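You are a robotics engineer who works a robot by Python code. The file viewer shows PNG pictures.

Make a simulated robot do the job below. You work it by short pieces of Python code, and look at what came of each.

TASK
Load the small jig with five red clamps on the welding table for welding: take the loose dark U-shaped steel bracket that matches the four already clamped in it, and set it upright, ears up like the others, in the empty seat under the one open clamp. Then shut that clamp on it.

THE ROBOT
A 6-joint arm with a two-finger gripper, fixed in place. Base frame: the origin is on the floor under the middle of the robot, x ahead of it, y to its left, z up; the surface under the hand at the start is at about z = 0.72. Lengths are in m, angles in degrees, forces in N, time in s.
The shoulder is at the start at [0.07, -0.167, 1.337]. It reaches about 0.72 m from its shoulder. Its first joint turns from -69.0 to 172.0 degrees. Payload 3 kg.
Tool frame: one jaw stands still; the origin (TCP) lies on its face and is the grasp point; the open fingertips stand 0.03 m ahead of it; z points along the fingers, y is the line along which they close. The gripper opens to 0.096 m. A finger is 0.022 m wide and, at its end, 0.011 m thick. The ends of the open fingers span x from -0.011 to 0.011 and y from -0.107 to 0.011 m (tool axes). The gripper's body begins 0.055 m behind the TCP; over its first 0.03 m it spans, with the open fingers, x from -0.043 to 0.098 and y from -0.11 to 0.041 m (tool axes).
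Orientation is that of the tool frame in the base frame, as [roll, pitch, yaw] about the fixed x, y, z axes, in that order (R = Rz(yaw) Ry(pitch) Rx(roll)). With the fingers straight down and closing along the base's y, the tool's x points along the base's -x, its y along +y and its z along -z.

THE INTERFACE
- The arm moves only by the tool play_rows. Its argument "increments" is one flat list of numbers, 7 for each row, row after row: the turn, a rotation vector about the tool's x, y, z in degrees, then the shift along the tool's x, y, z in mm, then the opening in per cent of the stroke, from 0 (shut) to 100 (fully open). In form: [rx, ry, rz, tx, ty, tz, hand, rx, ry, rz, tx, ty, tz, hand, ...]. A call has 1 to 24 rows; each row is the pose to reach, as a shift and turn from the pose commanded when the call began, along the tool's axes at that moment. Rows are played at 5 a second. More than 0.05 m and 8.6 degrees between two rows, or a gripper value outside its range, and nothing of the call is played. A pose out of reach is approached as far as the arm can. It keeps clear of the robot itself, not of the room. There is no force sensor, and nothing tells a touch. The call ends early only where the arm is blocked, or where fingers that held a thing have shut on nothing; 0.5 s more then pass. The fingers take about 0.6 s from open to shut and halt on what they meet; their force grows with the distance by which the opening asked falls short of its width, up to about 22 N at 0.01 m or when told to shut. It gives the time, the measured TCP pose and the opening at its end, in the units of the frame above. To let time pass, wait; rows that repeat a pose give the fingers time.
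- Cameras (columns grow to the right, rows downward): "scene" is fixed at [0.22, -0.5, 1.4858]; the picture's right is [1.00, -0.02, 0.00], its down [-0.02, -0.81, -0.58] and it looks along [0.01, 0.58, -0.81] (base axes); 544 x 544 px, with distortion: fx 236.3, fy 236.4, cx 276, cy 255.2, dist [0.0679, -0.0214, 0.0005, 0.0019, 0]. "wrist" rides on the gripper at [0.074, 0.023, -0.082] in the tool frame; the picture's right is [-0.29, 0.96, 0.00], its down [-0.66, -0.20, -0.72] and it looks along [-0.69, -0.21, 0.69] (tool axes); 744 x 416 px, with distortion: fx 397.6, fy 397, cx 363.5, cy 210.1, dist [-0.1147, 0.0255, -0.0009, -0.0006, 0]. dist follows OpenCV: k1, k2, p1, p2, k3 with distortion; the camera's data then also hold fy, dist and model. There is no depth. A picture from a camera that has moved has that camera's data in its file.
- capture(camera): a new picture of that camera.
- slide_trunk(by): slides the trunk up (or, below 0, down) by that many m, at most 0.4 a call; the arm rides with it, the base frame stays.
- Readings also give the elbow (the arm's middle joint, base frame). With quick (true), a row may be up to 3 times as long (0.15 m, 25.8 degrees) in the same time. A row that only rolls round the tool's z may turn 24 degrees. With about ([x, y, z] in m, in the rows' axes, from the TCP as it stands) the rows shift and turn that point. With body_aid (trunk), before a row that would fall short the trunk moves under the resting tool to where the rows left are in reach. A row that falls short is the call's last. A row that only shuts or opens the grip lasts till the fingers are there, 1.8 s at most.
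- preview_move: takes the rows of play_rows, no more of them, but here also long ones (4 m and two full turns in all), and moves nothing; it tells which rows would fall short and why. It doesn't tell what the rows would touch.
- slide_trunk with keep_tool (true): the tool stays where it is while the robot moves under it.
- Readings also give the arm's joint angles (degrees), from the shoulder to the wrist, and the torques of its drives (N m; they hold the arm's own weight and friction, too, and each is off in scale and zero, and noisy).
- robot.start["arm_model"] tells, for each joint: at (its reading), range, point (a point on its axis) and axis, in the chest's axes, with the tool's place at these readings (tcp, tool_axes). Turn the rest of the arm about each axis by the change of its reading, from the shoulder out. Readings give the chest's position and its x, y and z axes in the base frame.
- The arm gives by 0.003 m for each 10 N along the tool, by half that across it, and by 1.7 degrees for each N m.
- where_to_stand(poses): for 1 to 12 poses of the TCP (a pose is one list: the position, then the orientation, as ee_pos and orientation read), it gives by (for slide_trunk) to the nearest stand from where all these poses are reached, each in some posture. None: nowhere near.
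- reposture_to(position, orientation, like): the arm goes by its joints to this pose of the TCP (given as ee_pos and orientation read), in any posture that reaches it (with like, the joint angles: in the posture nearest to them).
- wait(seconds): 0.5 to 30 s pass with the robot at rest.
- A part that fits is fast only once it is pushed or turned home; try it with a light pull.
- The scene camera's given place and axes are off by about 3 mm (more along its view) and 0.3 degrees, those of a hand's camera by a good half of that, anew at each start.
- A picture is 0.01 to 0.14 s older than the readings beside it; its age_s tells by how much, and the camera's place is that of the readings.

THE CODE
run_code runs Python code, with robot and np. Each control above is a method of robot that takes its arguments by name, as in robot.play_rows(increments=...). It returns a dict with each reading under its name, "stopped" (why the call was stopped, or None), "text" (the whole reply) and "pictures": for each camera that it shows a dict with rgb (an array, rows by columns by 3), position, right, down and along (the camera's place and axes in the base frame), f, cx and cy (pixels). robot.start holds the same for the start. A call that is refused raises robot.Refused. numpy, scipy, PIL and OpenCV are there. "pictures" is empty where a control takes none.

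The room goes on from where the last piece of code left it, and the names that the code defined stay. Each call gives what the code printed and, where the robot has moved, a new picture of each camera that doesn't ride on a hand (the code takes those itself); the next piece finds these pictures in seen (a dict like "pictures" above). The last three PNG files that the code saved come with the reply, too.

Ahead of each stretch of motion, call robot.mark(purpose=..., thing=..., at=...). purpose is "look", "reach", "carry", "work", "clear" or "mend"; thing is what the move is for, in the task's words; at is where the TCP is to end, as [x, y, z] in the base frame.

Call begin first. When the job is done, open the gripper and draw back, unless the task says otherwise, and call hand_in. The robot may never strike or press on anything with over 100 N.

Request:
begin()

```text
The code runs in /workdir/runs/start0.
clock: 0.0
ee_pos: [0.4592, -0.2387, 1.0068]
orientation: [179.9, 0.0, -179.8]
gripper_width: 0.0961
joint angles: [26.0, 2.6, 0.0, 88.6, 2.5, -114.6, -0.1]
joint torques: [13.15, 1.42, 1.74, 6.12, -0.8, 0.0, 0.24]
elbow: [0.2091, -0.1789, 1.1154]
trunk travel left (down, up): [-0.915, 0.025]
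chest position: [0.0012, -0.0025, 1.3368]
chest axes: [[1.0, 0.0004, -0.0008], [-0.0004, 1.0, 0.0016], [0.0008, -0.0016, 1.0]]
at 0 s; pictures: scene
```

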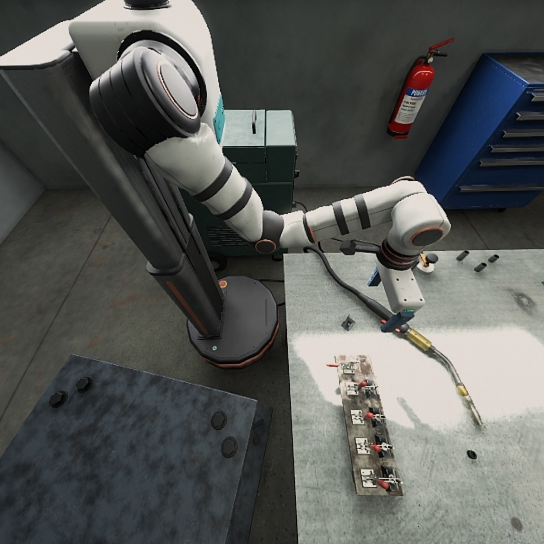

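```python
from PIL import Image
import cv2, json
print(robot.start.keys())
print(robot.start['arm_model'])
s=robot.start['pictures']['scene']
print({k:v for k,v in s.items() if k!='rgb'})
im=Image.fromarray(s['rgb'])
im.crop((300,290,450,510)).resize((900,1320),Image.LANCZOS).save('a.png')
w=robot.capture(camera='wrist')
print(w['text'])
W0=w['pictures']['wrist']
print({k:v for k,v in W0.items() if k!='rgb'})
Image.fromarray(W0['rgb']).resize((1488,832),Image.LANCZOS).save('w.png')
```

```text
dict_keys(['stopped', 'text', 'clock', 'ee_pos', 'orientation', 'gripper_width', 'joint angles', 'joint torques', 'elbow', 'trunk travel left (down, up)', 'chest position', 'chest axes', 'pictures', 'arm_model'])
{'at': [26.02, 2.59, 0.0, 88.6, 2.52, -114.63, -0.13], 'range': [[-66.0, 170.0], [-23.0, 147.0], [0.0, 0.0], [2.0, 144.0], [-164.0, 164.0], [-115.0, 115.0], [-172.0, 172.0]], 'point': [[0.0689, -0.1005, 0.0002], [0.0689, -0.1648, 0.0003], [0.1035, -0.1684, -0.0704], [0.2089, -0.177, -0.2232], [0.2964, -0.1783, -0.2132], [0.4579, -0.2353, -0.1389], [0.4579, -0.2354, -0.1939]], 'axis': [[0.0, -1.0, 0.0016], [-0.8983, -0.0007, -0.4394], [0.0, 0.0, 0.0], [-0.0198, -0.9989, 0.0422], [0.9087, -0.0004, 0.4174], [-0.0015, -1.0, 0.0022], [0.0008, -0.0022, -1.0]], 'slides': [False, False, False, False, False, False, False], 'tcp': [0.458, -0.2357, -0.3289], 'tool_axes': [[-1.0, -0.0008, -0.0008], [-0.0008, 1.0, -0.0022], [0.0008, -0.0022, -1.0]]}
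{'position': array([ 0.22  , -0.5   ,  1.4858]), 'right': array([ 0.9998, -0.0211,  0.    ]), 'down': array([-0.0172, -0.8129, -0.5822]), 'along': array([ 0.0123,  0.5821, -0.8131]), 'f': 236.3, 'cx': 276.0, 'cy': 255.2, 'fy': 236.4, 'dist': array([ 0.0679, -0.0214,  0.0005,  0.0019,  0.    ]), 'model': 'radial', 'age_s': 0.097}
taken
{'position': array([ 0.3861, -0.2167,  1.0893]), 'right': array([2.899e-01, 9.571e-01, 4.000e-04]), 'down': array([ 0.6612, -0.2006,  0.7229]), 'along': array([ 0.692 , -0.2092, -0.691 ]), 'f': 397.6, 'cx': 363.5, 'cy': 210.1, 'fy': 397.0, 'dist': array([-0.1147,  0.0255, -0.0009, -0.0006,  0.    ]), 'model': 'radial', 'age_s': 0.079}
at 0 s; pictures: a.png, w.png
```

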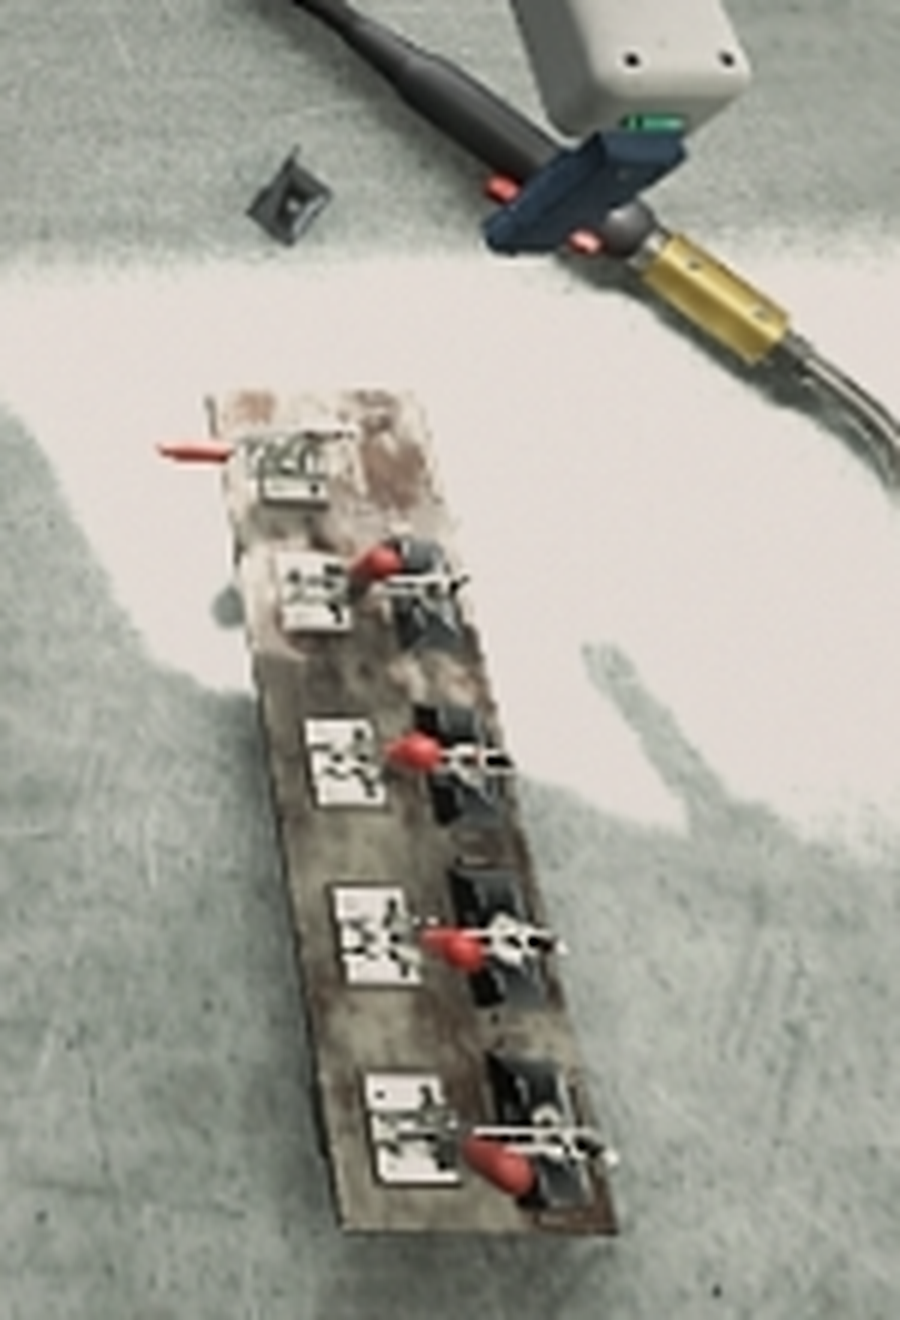

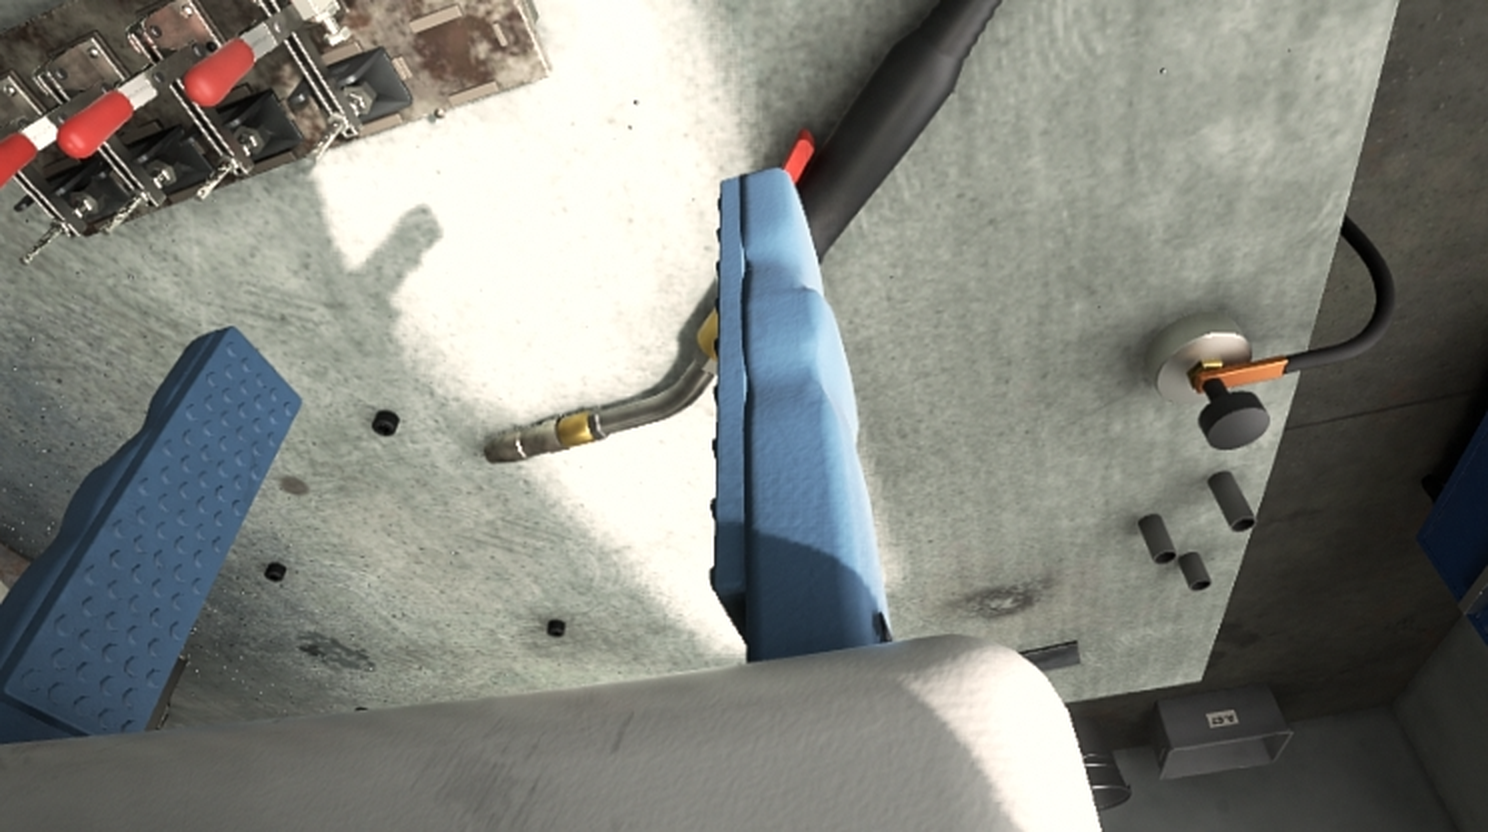

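```python
from scipy.spatial.transform import Rotation as Rot
def KD(p):
    return np.array([[p['f'],0,p['cx']],[0,p.get('fy',p['f']),p['cy']],[0,0,1.]]), np.array(p['dist'],float)
def CR(p):
    M=np.array([p['right'],p['down'],p['along']],float).T
    u,_,vt=np.linalg.svd(M); return u@vt
def ray(p,uv):
    K,D=KD(p)
    n=cv2.undistortPointsIter(np.array([[uv]],float),K,D,None,None,(3,100,1e-10))[0,0]
    d=CR(p)@np.array([n[0],n[1],1]); return np.array(p['position'],float), d/np.linalg.norm(d)
def onz(p,uv,z):
    o,d=ray(p,uv); return o+d*(z-o[2])/d[2]
def proj(p,X):
    K,D=KD(p); X=np.atleast_2d(np.array(X,float))
    c=(X-np.array(p['position']))@CR(p)
    return cv2.projectPoints(c,np.zeros(3),np.zeros(3),K,D)[0][:,0]
def tri(*obs):
    A=np.zeros((3,3));b=np.zeros(3)
    for p,uv in obs:
        o,d=ray(p,uv);M=np.eye(3)-np.outer(d,d);A+=M;b+=M@o
    X=np.linalg.solve(A,b)
    return X,[np.round(proj(p,X)[0]-uv,1) for p,uv in obs]
from PIL import ImageDraw
def zoom(p,box,k,name,grid=10,pts=None,gamma=1.0,lines=None):
    a=p['rgb']
    if gamma!=1: a=(255*(a/255.)**gamma).astype(np.uint8)
    im=Image.fromarray(a).crop(box).resize(((box[2]-box[0])*k,(box[3]-box[1])*k),Image.BICUBIC)
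    d=ImageDraw.Draw(im)
    f=lambda u,v:((u-box[0]+.5)*k,(v-box[1]+.5)*k)
    if grid:
        for u in range(-(-box[0]//grid)*grid,box[2],grid):
            x=f(u,0)[0]; d.line([(x,0),(x,8)],fill=(255,255,0)); d.text((x+2,8),str(u),fill=(0,255,255))
        for v in range(-(-box[1]//grid)*grid,box[3],grid):
            y=f(0,v)[1]; d.line([(0,y),(8,y)],fill=(255,255,0)); d.text((10,y-5),str(v),fill=(0,255,255))
        for u in range(-(-box[0]//grid)*grid,box[2],grid):
            for v in range(-(-box[1]//grid)*grid,box[3],grid):
                x,y=f(u,v); d.ellipse([x-1,y-1,x+1,y+1],fill=(0,255,255))
    if pts is not None:
        for u,v in pts:
            x,y=f(u,v); d.ellipse([x-3,y-3,x+3,y+3],outline=(255,0,255))
    if lines is not None:
        for L in lines:
            d.line([f(u,v) for u,v in L],fill=(0,255,0))
    im.save(name)
np.set_printoptions(precision=4,suppress=True)
S0=s
zoom(W0,(0,0,300,140),5,'w.png',grid=20,gamma=0.8)
zoom(S0,(320,305,390,405),12,'a.png')
for uv in [(348,323),(335,355),(370,355),(357,495),(403,495),(327,365)]:
    print(uv,onz(S0,uv,0.72),onz(S0,uv,0.75))
```

```text
(348, 323) [ 0.4612 -0.2295  0.72  ] [ 0.4517 -0.24    0.75  ]
(335, 355) [ 0.4018 -0.3264  0.72  ] [ 0.3947 -0.3332  0.75  ]
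(370, 355) [ 0.5063 -0.327   0.72  ] [ 0.4951 -0.3338  0.75  ]
(357, 495) [ 0.3984 -0.6169  0.72  ] [ 0.3914 -0.6123  0.75  ]
(403, 495) [ 0.5009 -0.6177  0.72  ] [ 0.4899 -0.6131  0.75  ]
(327, 365) [ 0.3734 -0.3534  0.72  ] [ 0.3674 -0.3592  0.75  ]
at 0 s; pictures: w.png, a.png
```

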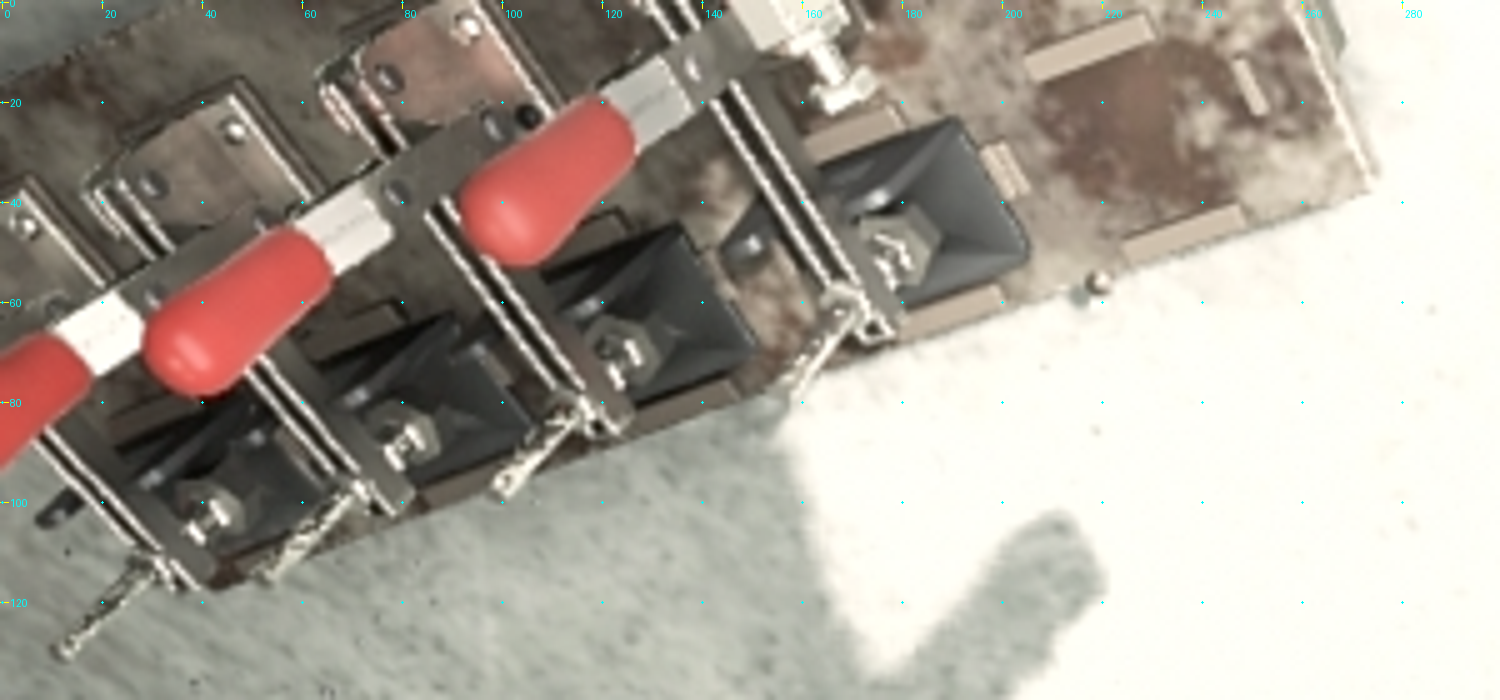

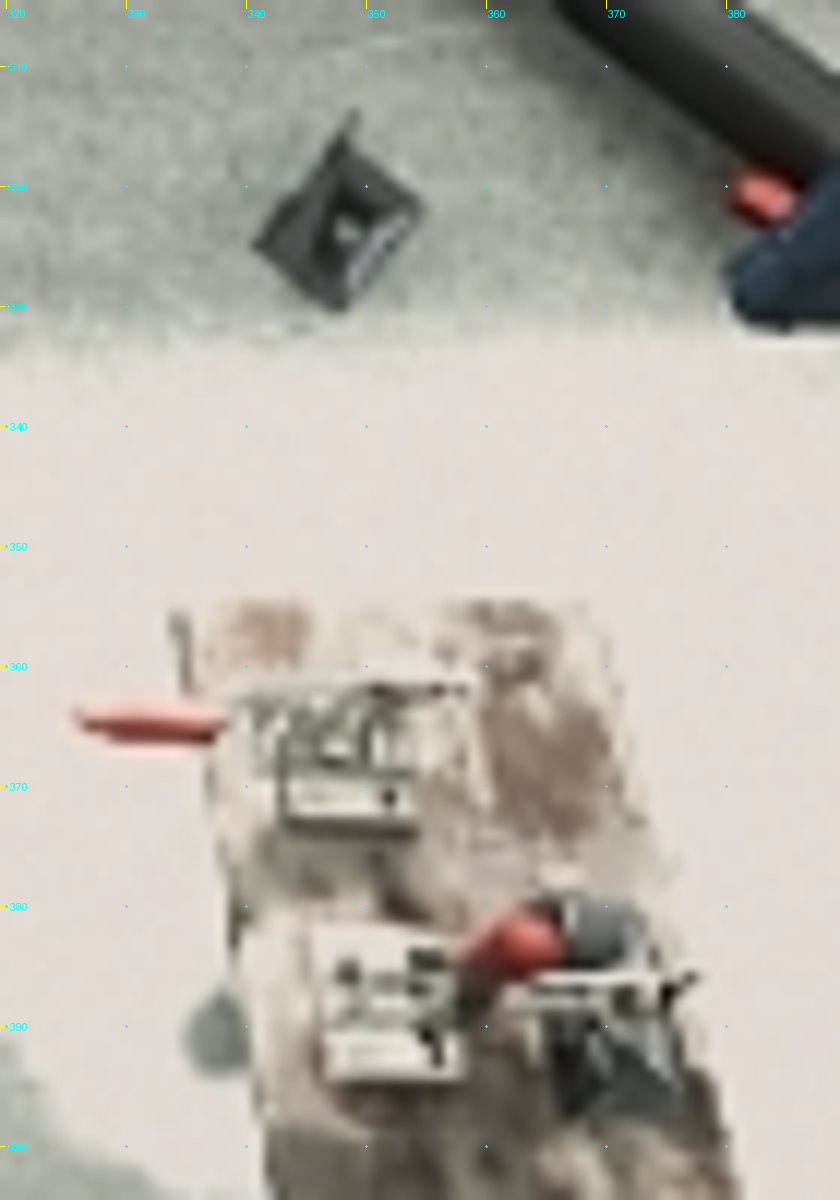

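```python
print('handle2',tri((W0,(102,42)),(S0,(363.7,383))))
print('handle3',tri((W0,(38,69)),(S0,(369.5,414.8))))
print('plate corner',tri((W0,(274,37)),(S0,(369.5,355))))
print('plate corner far',tri((W0,(42,117)),(S0,(402.7,495))))
print('spindle top2',tri((W0,(157,79)),(S0,(377.3,385.7))))
print('spindle top5',tri((W0,(12.5,129.5)),(S0,(402,482.5))))
print('nut',tri((W0,(192.5,211)),(S0,(471,454))))
print('torch tip',tri((W0,(245,225)),(S0,(480,425))))
for uv in [(340.5,324.8),(347.7,330.5),(355,322),(348.5,316.5)]:
    print(uv,onz(S0,uv,0.72))
Image.fromarray(S0['rgb']).crop((272,230,544,544)).resize((272*4,314*4),Image.LANCZOS).save('a.png')
zoom(S0,(335,400,415,505),12,'b.png')
zoom(S0,(334,308,362,336),32,'c.png',grid=5,gamma=0.7)
```

```text
handle2 (array([ 0.4327, -0.4149,  0.8341]), [array([-0.4, -1. ]), array([0.3, 0. ])])
handle3 (array([ 0.4312, -0.4764,  0.8329]), [array([-1.1, -2.3]), array([0.8, 0.1])])
plate corner (array([ 0.497 , -0.3324,  0.744 ]), [array([-0.3, -1.2]), array([0.4, 0. ])])
plate corner far (array([ 0.4939, -0.6148,  0.7395]), [array([-0.3, -0.6]), array([0.4, 0. ])])
spindle top2 (array([ 0.477 , -0.4167,  0.8028]), [array([-1.3, -3.3]), array([1.1, 0. ])])
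spindle top5 (array([ 0.4763, -0.5876,  0.7993]), [array([-0.2, -0.3]), array([0.2, 0. ])])
nut (array([ 0.6839, -0.5486,  0.7259]), [array([-0.2, -0.4]), array([ 0.3, -0.1])])
torch tip (array([ 0.7326, -0.4935,  0.7257]), [array([0.4, 0.7]), array([-0.5,  0.2])])
(340.5, 324.8) [ 0.4358 -0.2351  0.72  ]
(347.7, 330.5) [ 0.4552 -0.2537  0.72  ]
(355, 322) [ 0.4846 -0.2264  0.72  ]
(348.5, 316.5) [ 0.4674 -0.2076  0.72  ]
at 0 s; pictures: a.png, b.png, c.png
```

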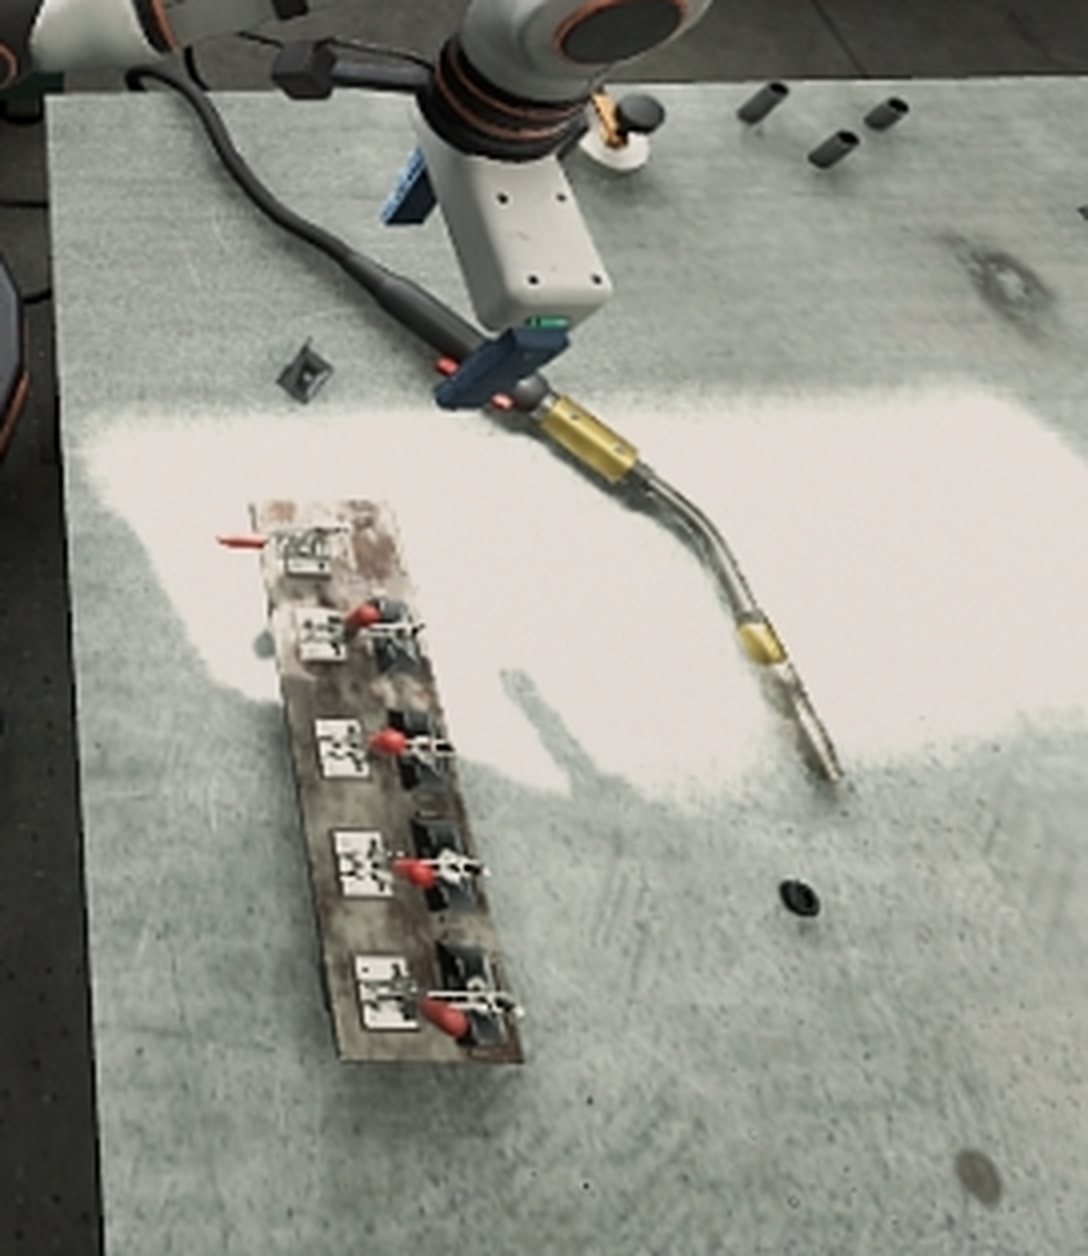

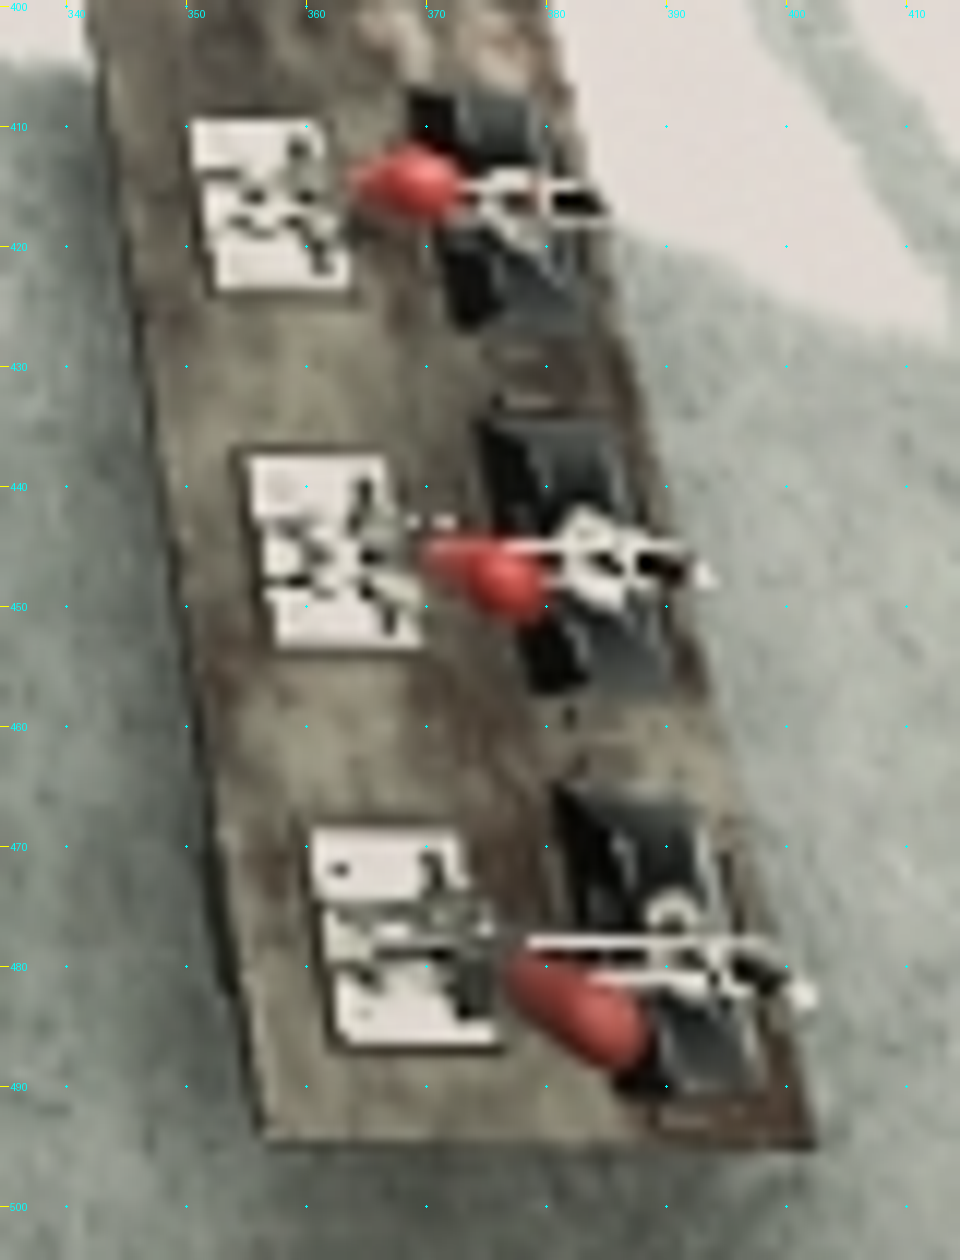

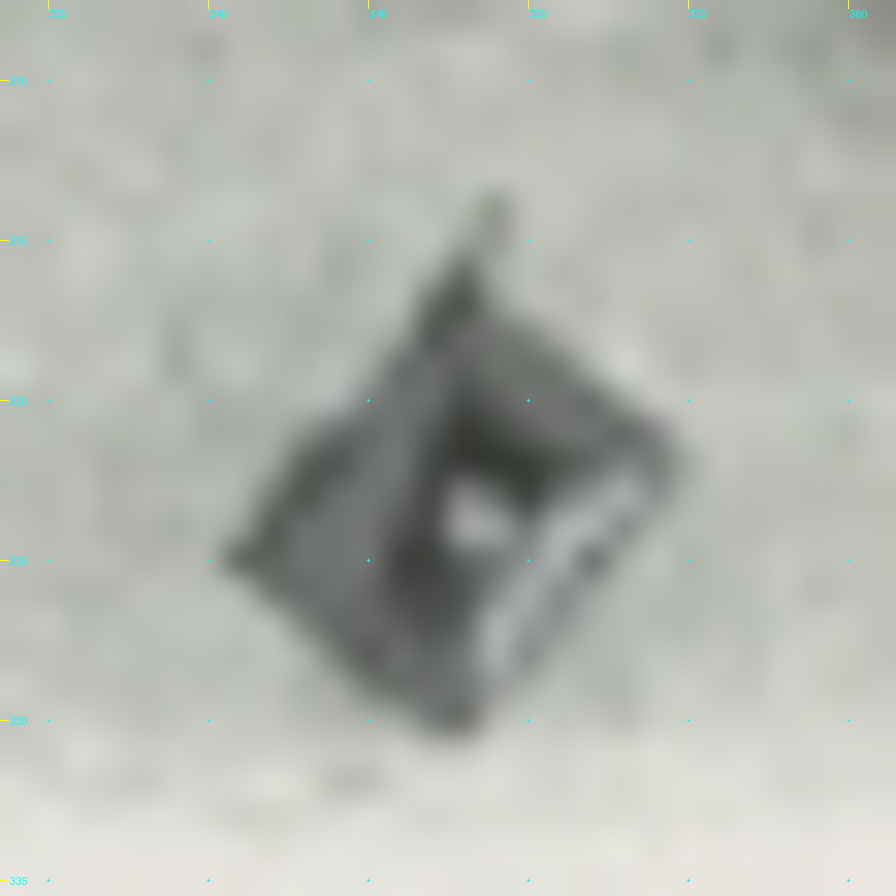

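```python
print('open foot',tri((W0,(168,18)),(S0,(358,362))))
def Rdown(ydeg):
    a=np.radians(ydeg); y=np.array([np.cos(a),np.sin(a),0]); z=np.array([0,0,-1.]); return np.array([np.cross(y,z),y,z]).T
def rpy(R): return list(Rot.from_matrix(R).as_euler('xyz',degrees=True))
for yd in [(132,180),(42,90),(222,270),(-48,0)]:
    r=robot.where_to_stand(poses=[[0.46,-0.23,0.755]+rpy(Rdown(yd[0])),[0.477,-0.36,0.775]+rpy(Rdown(yd[1])),[0.477,-0.36,0.87]+rpy(Rdown(yd[1])),[0.35,-0.36,0.80]+rpy(Rdown(yd[1]))])
    print(yd,r['text'])
zoom(W0,(120,0,280,90),9,'w.png',grid=10,gamma=0.6)
zoom(W0,(0,40,160,135),9,'w2.png',grid=10,gamma=0.6)
```

```text
open foot (array([ 0.4351, -0.3671,  0.8237]), [array([-1.1, -3.6]), array([1. , 0.1])])
(132, 180) by: -0.2
(42, 90) by: -0.2
(222, 270) by: -0.2
(-48, 0) by: -0.2
at 0 s; pictures: scene, w.png, w2.png
```

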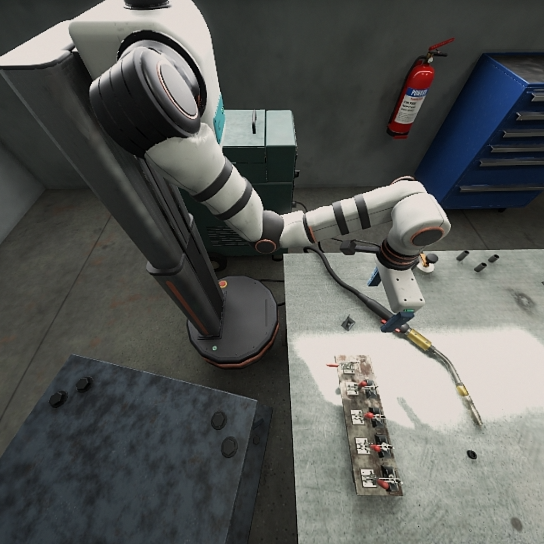

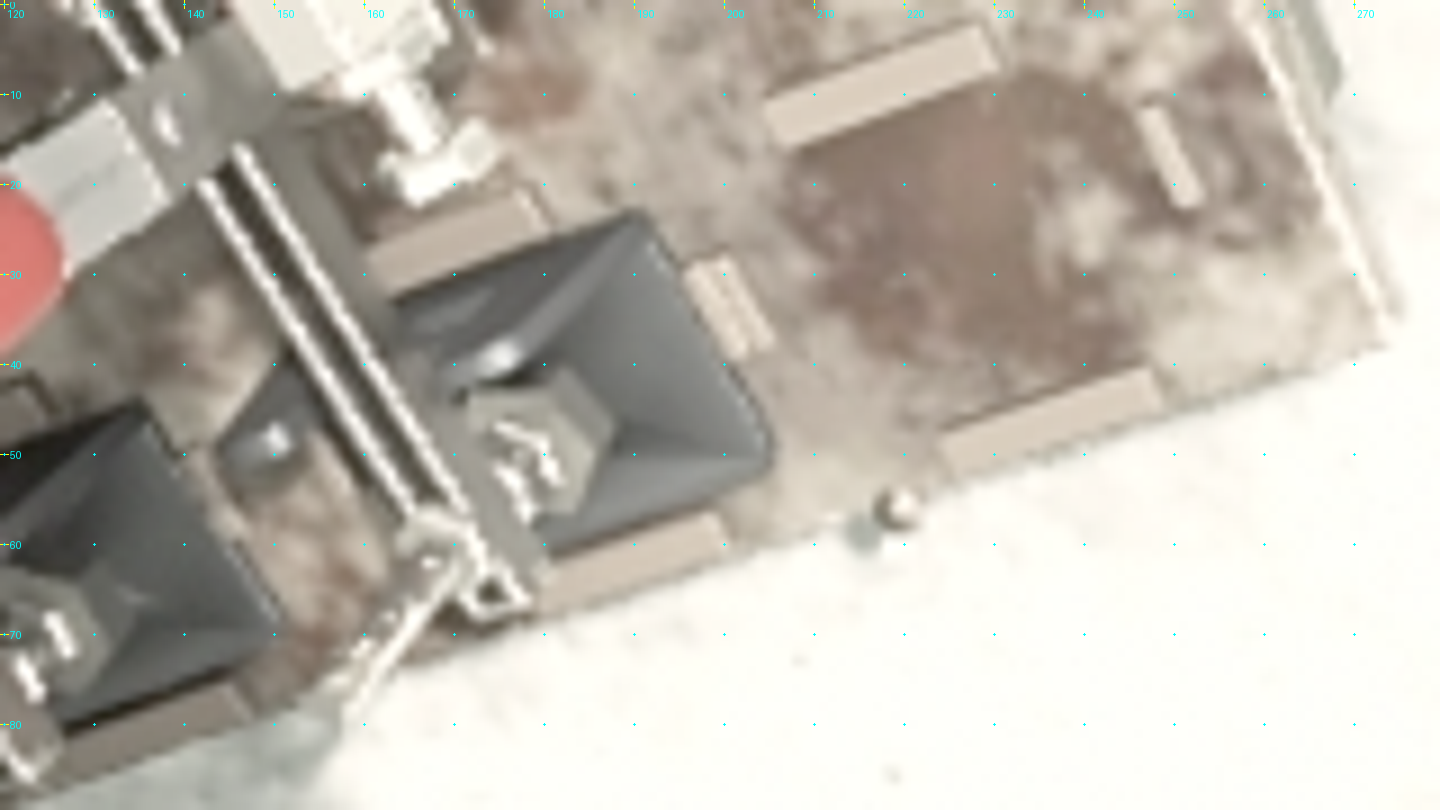

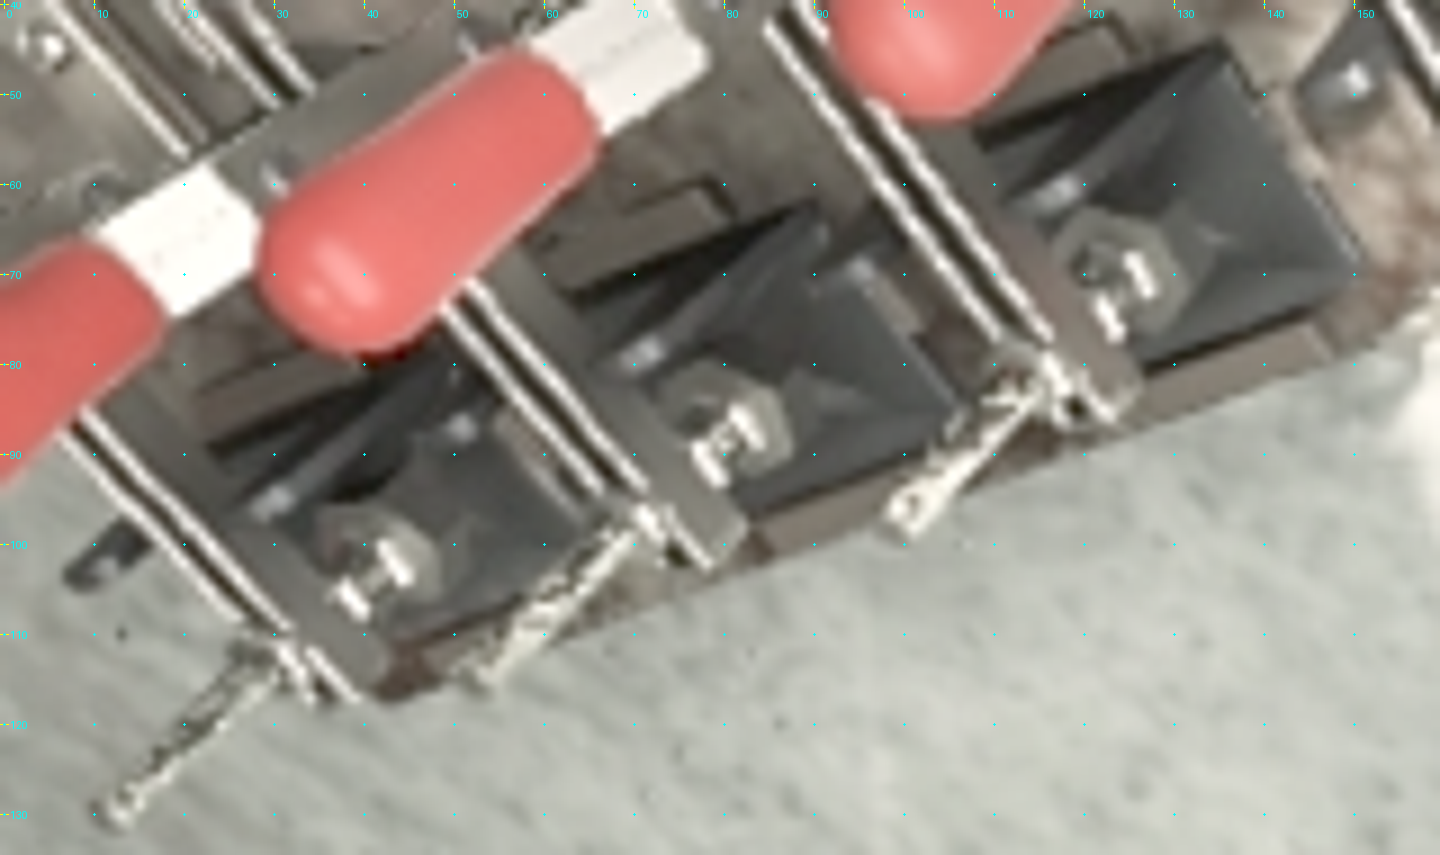

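```python
from scipy.optimize import least_squares
AM=robot.start['arm_model']
q0=np.array(AM['at']); PT=np.array(AM['point']); AX=np.array(AM['axis']); RG=np.array(AM['range'])
CH=np.array(robot.start['chest position']); CA=np.array(robot.start['chest axes']).T
def fk(q,dz=0,pts=False):
    R=np.eye(3);t=np.zeros(3);P=[]
    for i in range(7):
        P.append(CA@(R@PT[i]+t)+CH+[0,0,dz])
        if i==2: continue
        Ri=Rot.from_rotvec(AX[i]/np.linalg.norm(AX[i])*np.radians(q[i]-q0[i])).as_matrix()
        t=t+R@(PT[i]-Ri@PT[i]); R=R@Ri
    p=CA@(R@np.array(AM['tcp'])+t)+CH+[0,0,dz]; Rt=CA@R@np.array(AM['tool_axes']).T
    return (p,Rt,np.array(P)) if pts else (p,Rt)
idx=[0,1,3,4,5,6]
def ik(p,R,dz,qs=None,lim=False):
    qs=q0 if qs is None else np.array(qs)
    def f(x):
        q=np.zeros(7);q[idx]=x;a,b=fk(q,dz)
        return np.r_[(a-p)*1000,Rot.from_matrix(b@R.T).as_rotvec()*200]
    r=least_squares(f,qs[idx]); q=np.zeros(7);q[idx]=r.x
    return q,np.linalg.norm(r.fun)
print(fk(q0))
for dz in [-0.1,-0.125,-0.15,-0.175,-0.2]:
    print(dz)
    for p,yd in [([0.46,-0.23,0.755],42),([0.475,-0.215,0.755],42),([0.46,-0.23,0.86],42),([0.47,-0.34,0.78],90),([0.47,-0.38,0.78],90),([0.47,-0.36,0.87],90),([0.35,-0.36,0.80],90),([0.43,-0.36,0.86],90)]:
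        q,e=ik(np.array(p),Rdown(yd),dz); print('  ',p,np.round(q),round(e,1))
```

```text
(array([ 0.459 , -0.2375,  1.0072]), array([[-1.    , -0.0012,  0.    ],
       [-0.0012,  1.    , -0.0006],
       [-0.    , -0.0006, -1.    ]]))
-0.1
   [0.46, -0.23, 0.755] [ 25.   1.   0.  57.   1. -82.  48.] 0.0
   [0.475, -0.215, 0.755] [ 29.  -1.   0.  50.  -1. -79.  49.] 0.0
   [0.46, -0.23, 0.86] [  24.    1.    0.   82.    1. -105.   48.] 0.0
   [0.47, -0.34, 0.78] [ 33.  15.   0.  47.  12. -81. -10.] 0.0
   [0.47, -0.38, 0.78] [ 40.  19.   0.  32.  15. -75. -16.] 0.0
   [0.47, -0.36, 0.87] [  31.   21.    0.   68.   18. -100.   -8.] 0.0
   [0.35, -0.36, 0.8] [ -3.  30.   0.  95.  30. -91.   2.] 0.0
   [0.43, -0.36, 0.86] [  19.   25.    0.   82.   24. -102.   -3.] 0.0
-0.125
   [0.46, -0.23, 0.755] [ 23.   1.   0.  64.   1. -88.  48.] 0.0
   [0.475, -0.215, 0.755] [ 27.  -1.   0.  58.  -1. -86.  49.] 0.0
   [0.46, -0.23, 0.86] [  25.    1.    0.   85.    1. -110.   48.] 0.0
   [0.47, -0.34, 0.78] [ 31.  16.   0.  56.  13. -88.  -9.] 0.0
   [0.47, -0.38, 0.78] [ 36.  20.   0.  46.  16. -83. -14.] 0.0
   [0.47, -0.36, 0.87] [  31.   22.    0.   73.   19. -105.   -7.] 0.0
   [0.35, -0.36, 0.8] [ -4.  34.   0. 100.  34. -94.   6.] 0.0
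   [0.43, -0.36, 0.86] [  19.   27.    0.   87.   26. -107.   -1.] 0.0
-0.15
   [0.46, -0.23, 0.755] [ 23.   1.   0.  71.   1. -94.  48.] 0.0
   [0.475, -0.215, 0.755] [ 27.  -1.   0.  65.  -1. -92.  49.] 0.0
   [0.46, -0.23, 0.86] [  26.    1.    0.   89.    1. -115.   48.] 0.0
   [0.47, -0.34, 0.78] [ 30.  17.   0.  63.  14. -93.  -8.] 0.0
   [0.47, -0.38, 0.78] [ 33.  21.   0.  54.  17. -90. -12.] 0.0
   [0.47, -0.36, 0.87] [  32.   23.    0.   76.   20. -110.   -6.] 0.0
   [0.35, -0.36, 0.8] [ -5.  39.   0. 105.  39. -97.  10.] 0.0
   [0.43, -0.36, 0.86] [  20.   28.    0.   91.   28. -111.    0.] 0.0
-0.175
   [0.46, -0.23, 0.755] [ 23.   1.   0.  76.   1. -99.  48.] 0.0
   [0.475, -0.215, 0.755] [ 26.  -1.   0.  71.  -1. -97.  48.] 0.0
   [0.46, -0.23, 0.86] [  28.    1.    0.   91.    1. -120.   48.] 0.0
   [0.47, -0.34, 0.78] [ 29.  18.   0.  69.  16. -99.  -6.] 0.0
   [0.47, -0.38, 0.78] [ 32.  22.   0.  61.  19. -95. -11.] 0.0
   [0.47, -0.36, 0.87] [  34.   24.    0.   79.   21. -114.   -5.] 0.0
   [0.35, -0.36, 0.8] [ -6.  44.   0. 110.  44. -99.  14.] 0.0
   [0.43, -0.36, 0.86] [  22.   30.    0.   94.   31. -115.    2.] 0.0
-0.2
   [0.46, -0.23, 0.755] [  23.    1.    0.   81.    1. -104.   48.] 0.0
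   [0.475, -0.215, 0.755] [  27.   -1.    0.   76.   -1. -103.   48.] 0.0
   [0.46, -0.23, 0.86] [  31.    1.    0.   93.    1. -124.   48.] 0.0
   [0.47, -0.34, 0.78] [  30.   19.    0.   73.   17. -104.   -5.] 0.0
   [0.47, -0.38, 0.78] [  32.   24.    0.   66.   20. -100.   -9.] 0.0
   [0.47, -0.36, 0.87] [  36.   24.    0.   81.   22. -118.   -4.] 0.0
   [0.35, -0.36, 0.8] [ -7.  51.   0. 114.  51. -99.  19.] 0.0
   [0.43, -0.36, 0.86] [  24.   31.    0.   96.   33. -119.    4.] 0.0
at 0 s; pictures: none, as the robot has not moved
```

```python
robot.mark(purpose='reach',thing='loose dark U-shaped steel bracket',at=[0.475,-0.212,0.757])
r=robot.slide_trunk(by=-0.125); print(r['text'])
def cap():
    return robot.capture(camera='wrist')['pictures']['wrist']
def full(p,name='w.png',g=0.8):
    Image.fromarray((255*(p['rgb']/255.)**g).astype(np.uint8)).resize((1488,832),Image.LANCZOS).save(name)
W1=cap(); full(W1)
```

```text
clock: 2.1
ee_pos: [0.4597, -0.2395, 0.8828]
orientation: [179.9, 0.0, -179.8]
gripper_width: 0.0961
joint angles: [26.1, 2.6, 0.0, 88.6, 2.6, -114.7, -0.1]
joint torques: [12.58, 2.03, 1.95, 6.13, -0.8, 0.0, 0.26]
elbow: [0.2051, -0.1802, 0.9875]
trunk travel left (down, up): [-0.79, 0.15]
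chest position: [0.0019, -0.0013, 1.2121]
chest axes: [[1.0, 0.0, -0.0007], [0.0, 1.0, 0.0014], [0.0007, -0.0014, 1.0]]
at 2 s; pictures: scene, w.png
```

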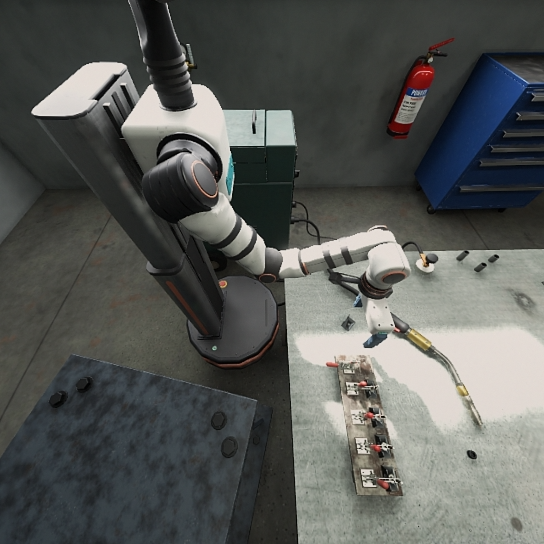

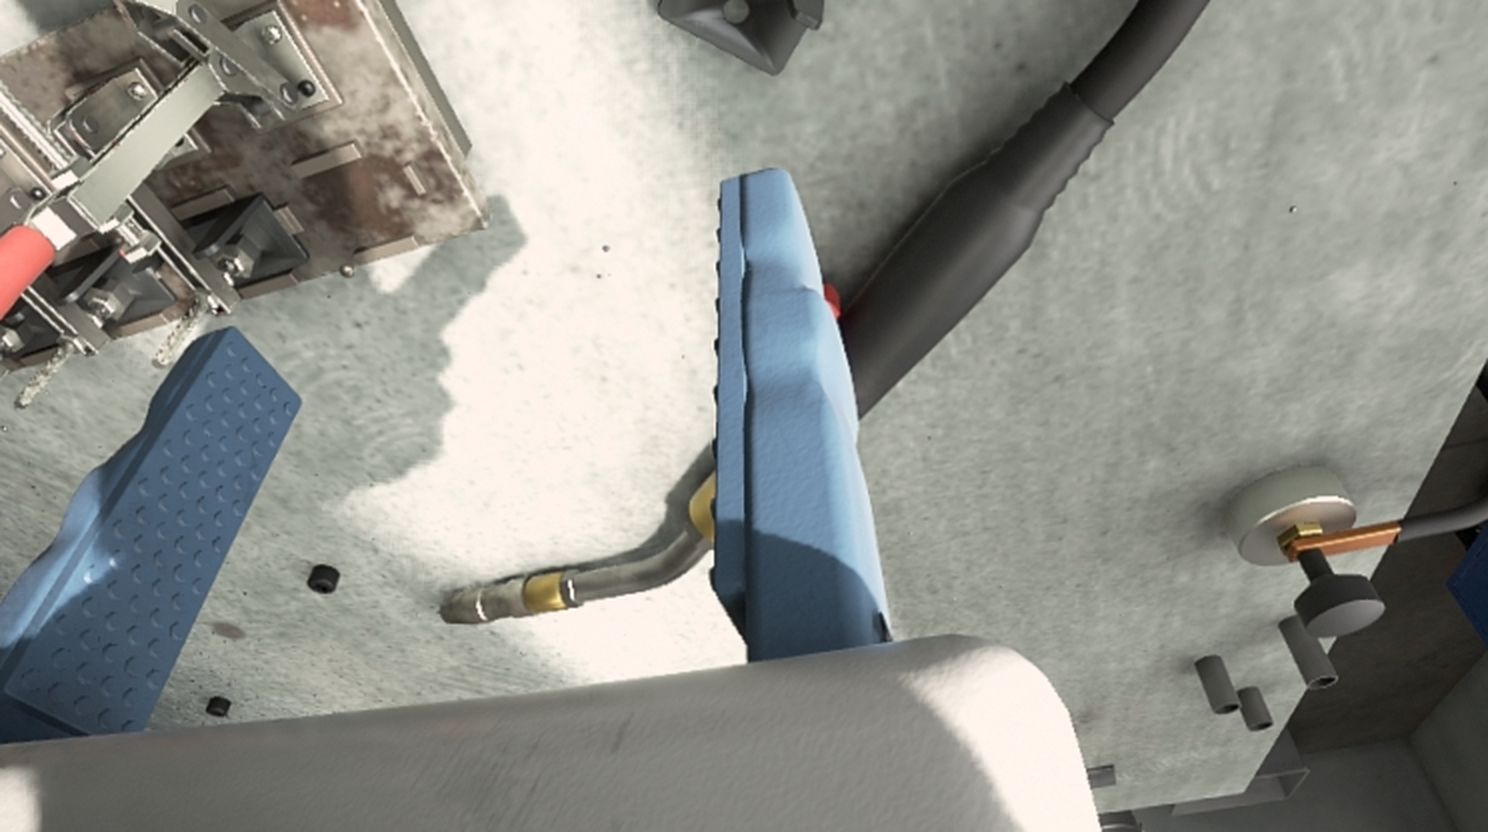

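```python
S1=seen['scene']
zoom(W1,(0,0,180,140),8,'w.png',grid=10,gamma=0.7)
zoom(W1,(80,50,260,190),8,'w2.png',grid=10,gamma=0.7)
zoom(W1,(320,0,420,50),12,'w3.png',grid=10,gamma=0.6)
```

```text
at 2 s; pictures: w.png, w2.png, w3.png
```

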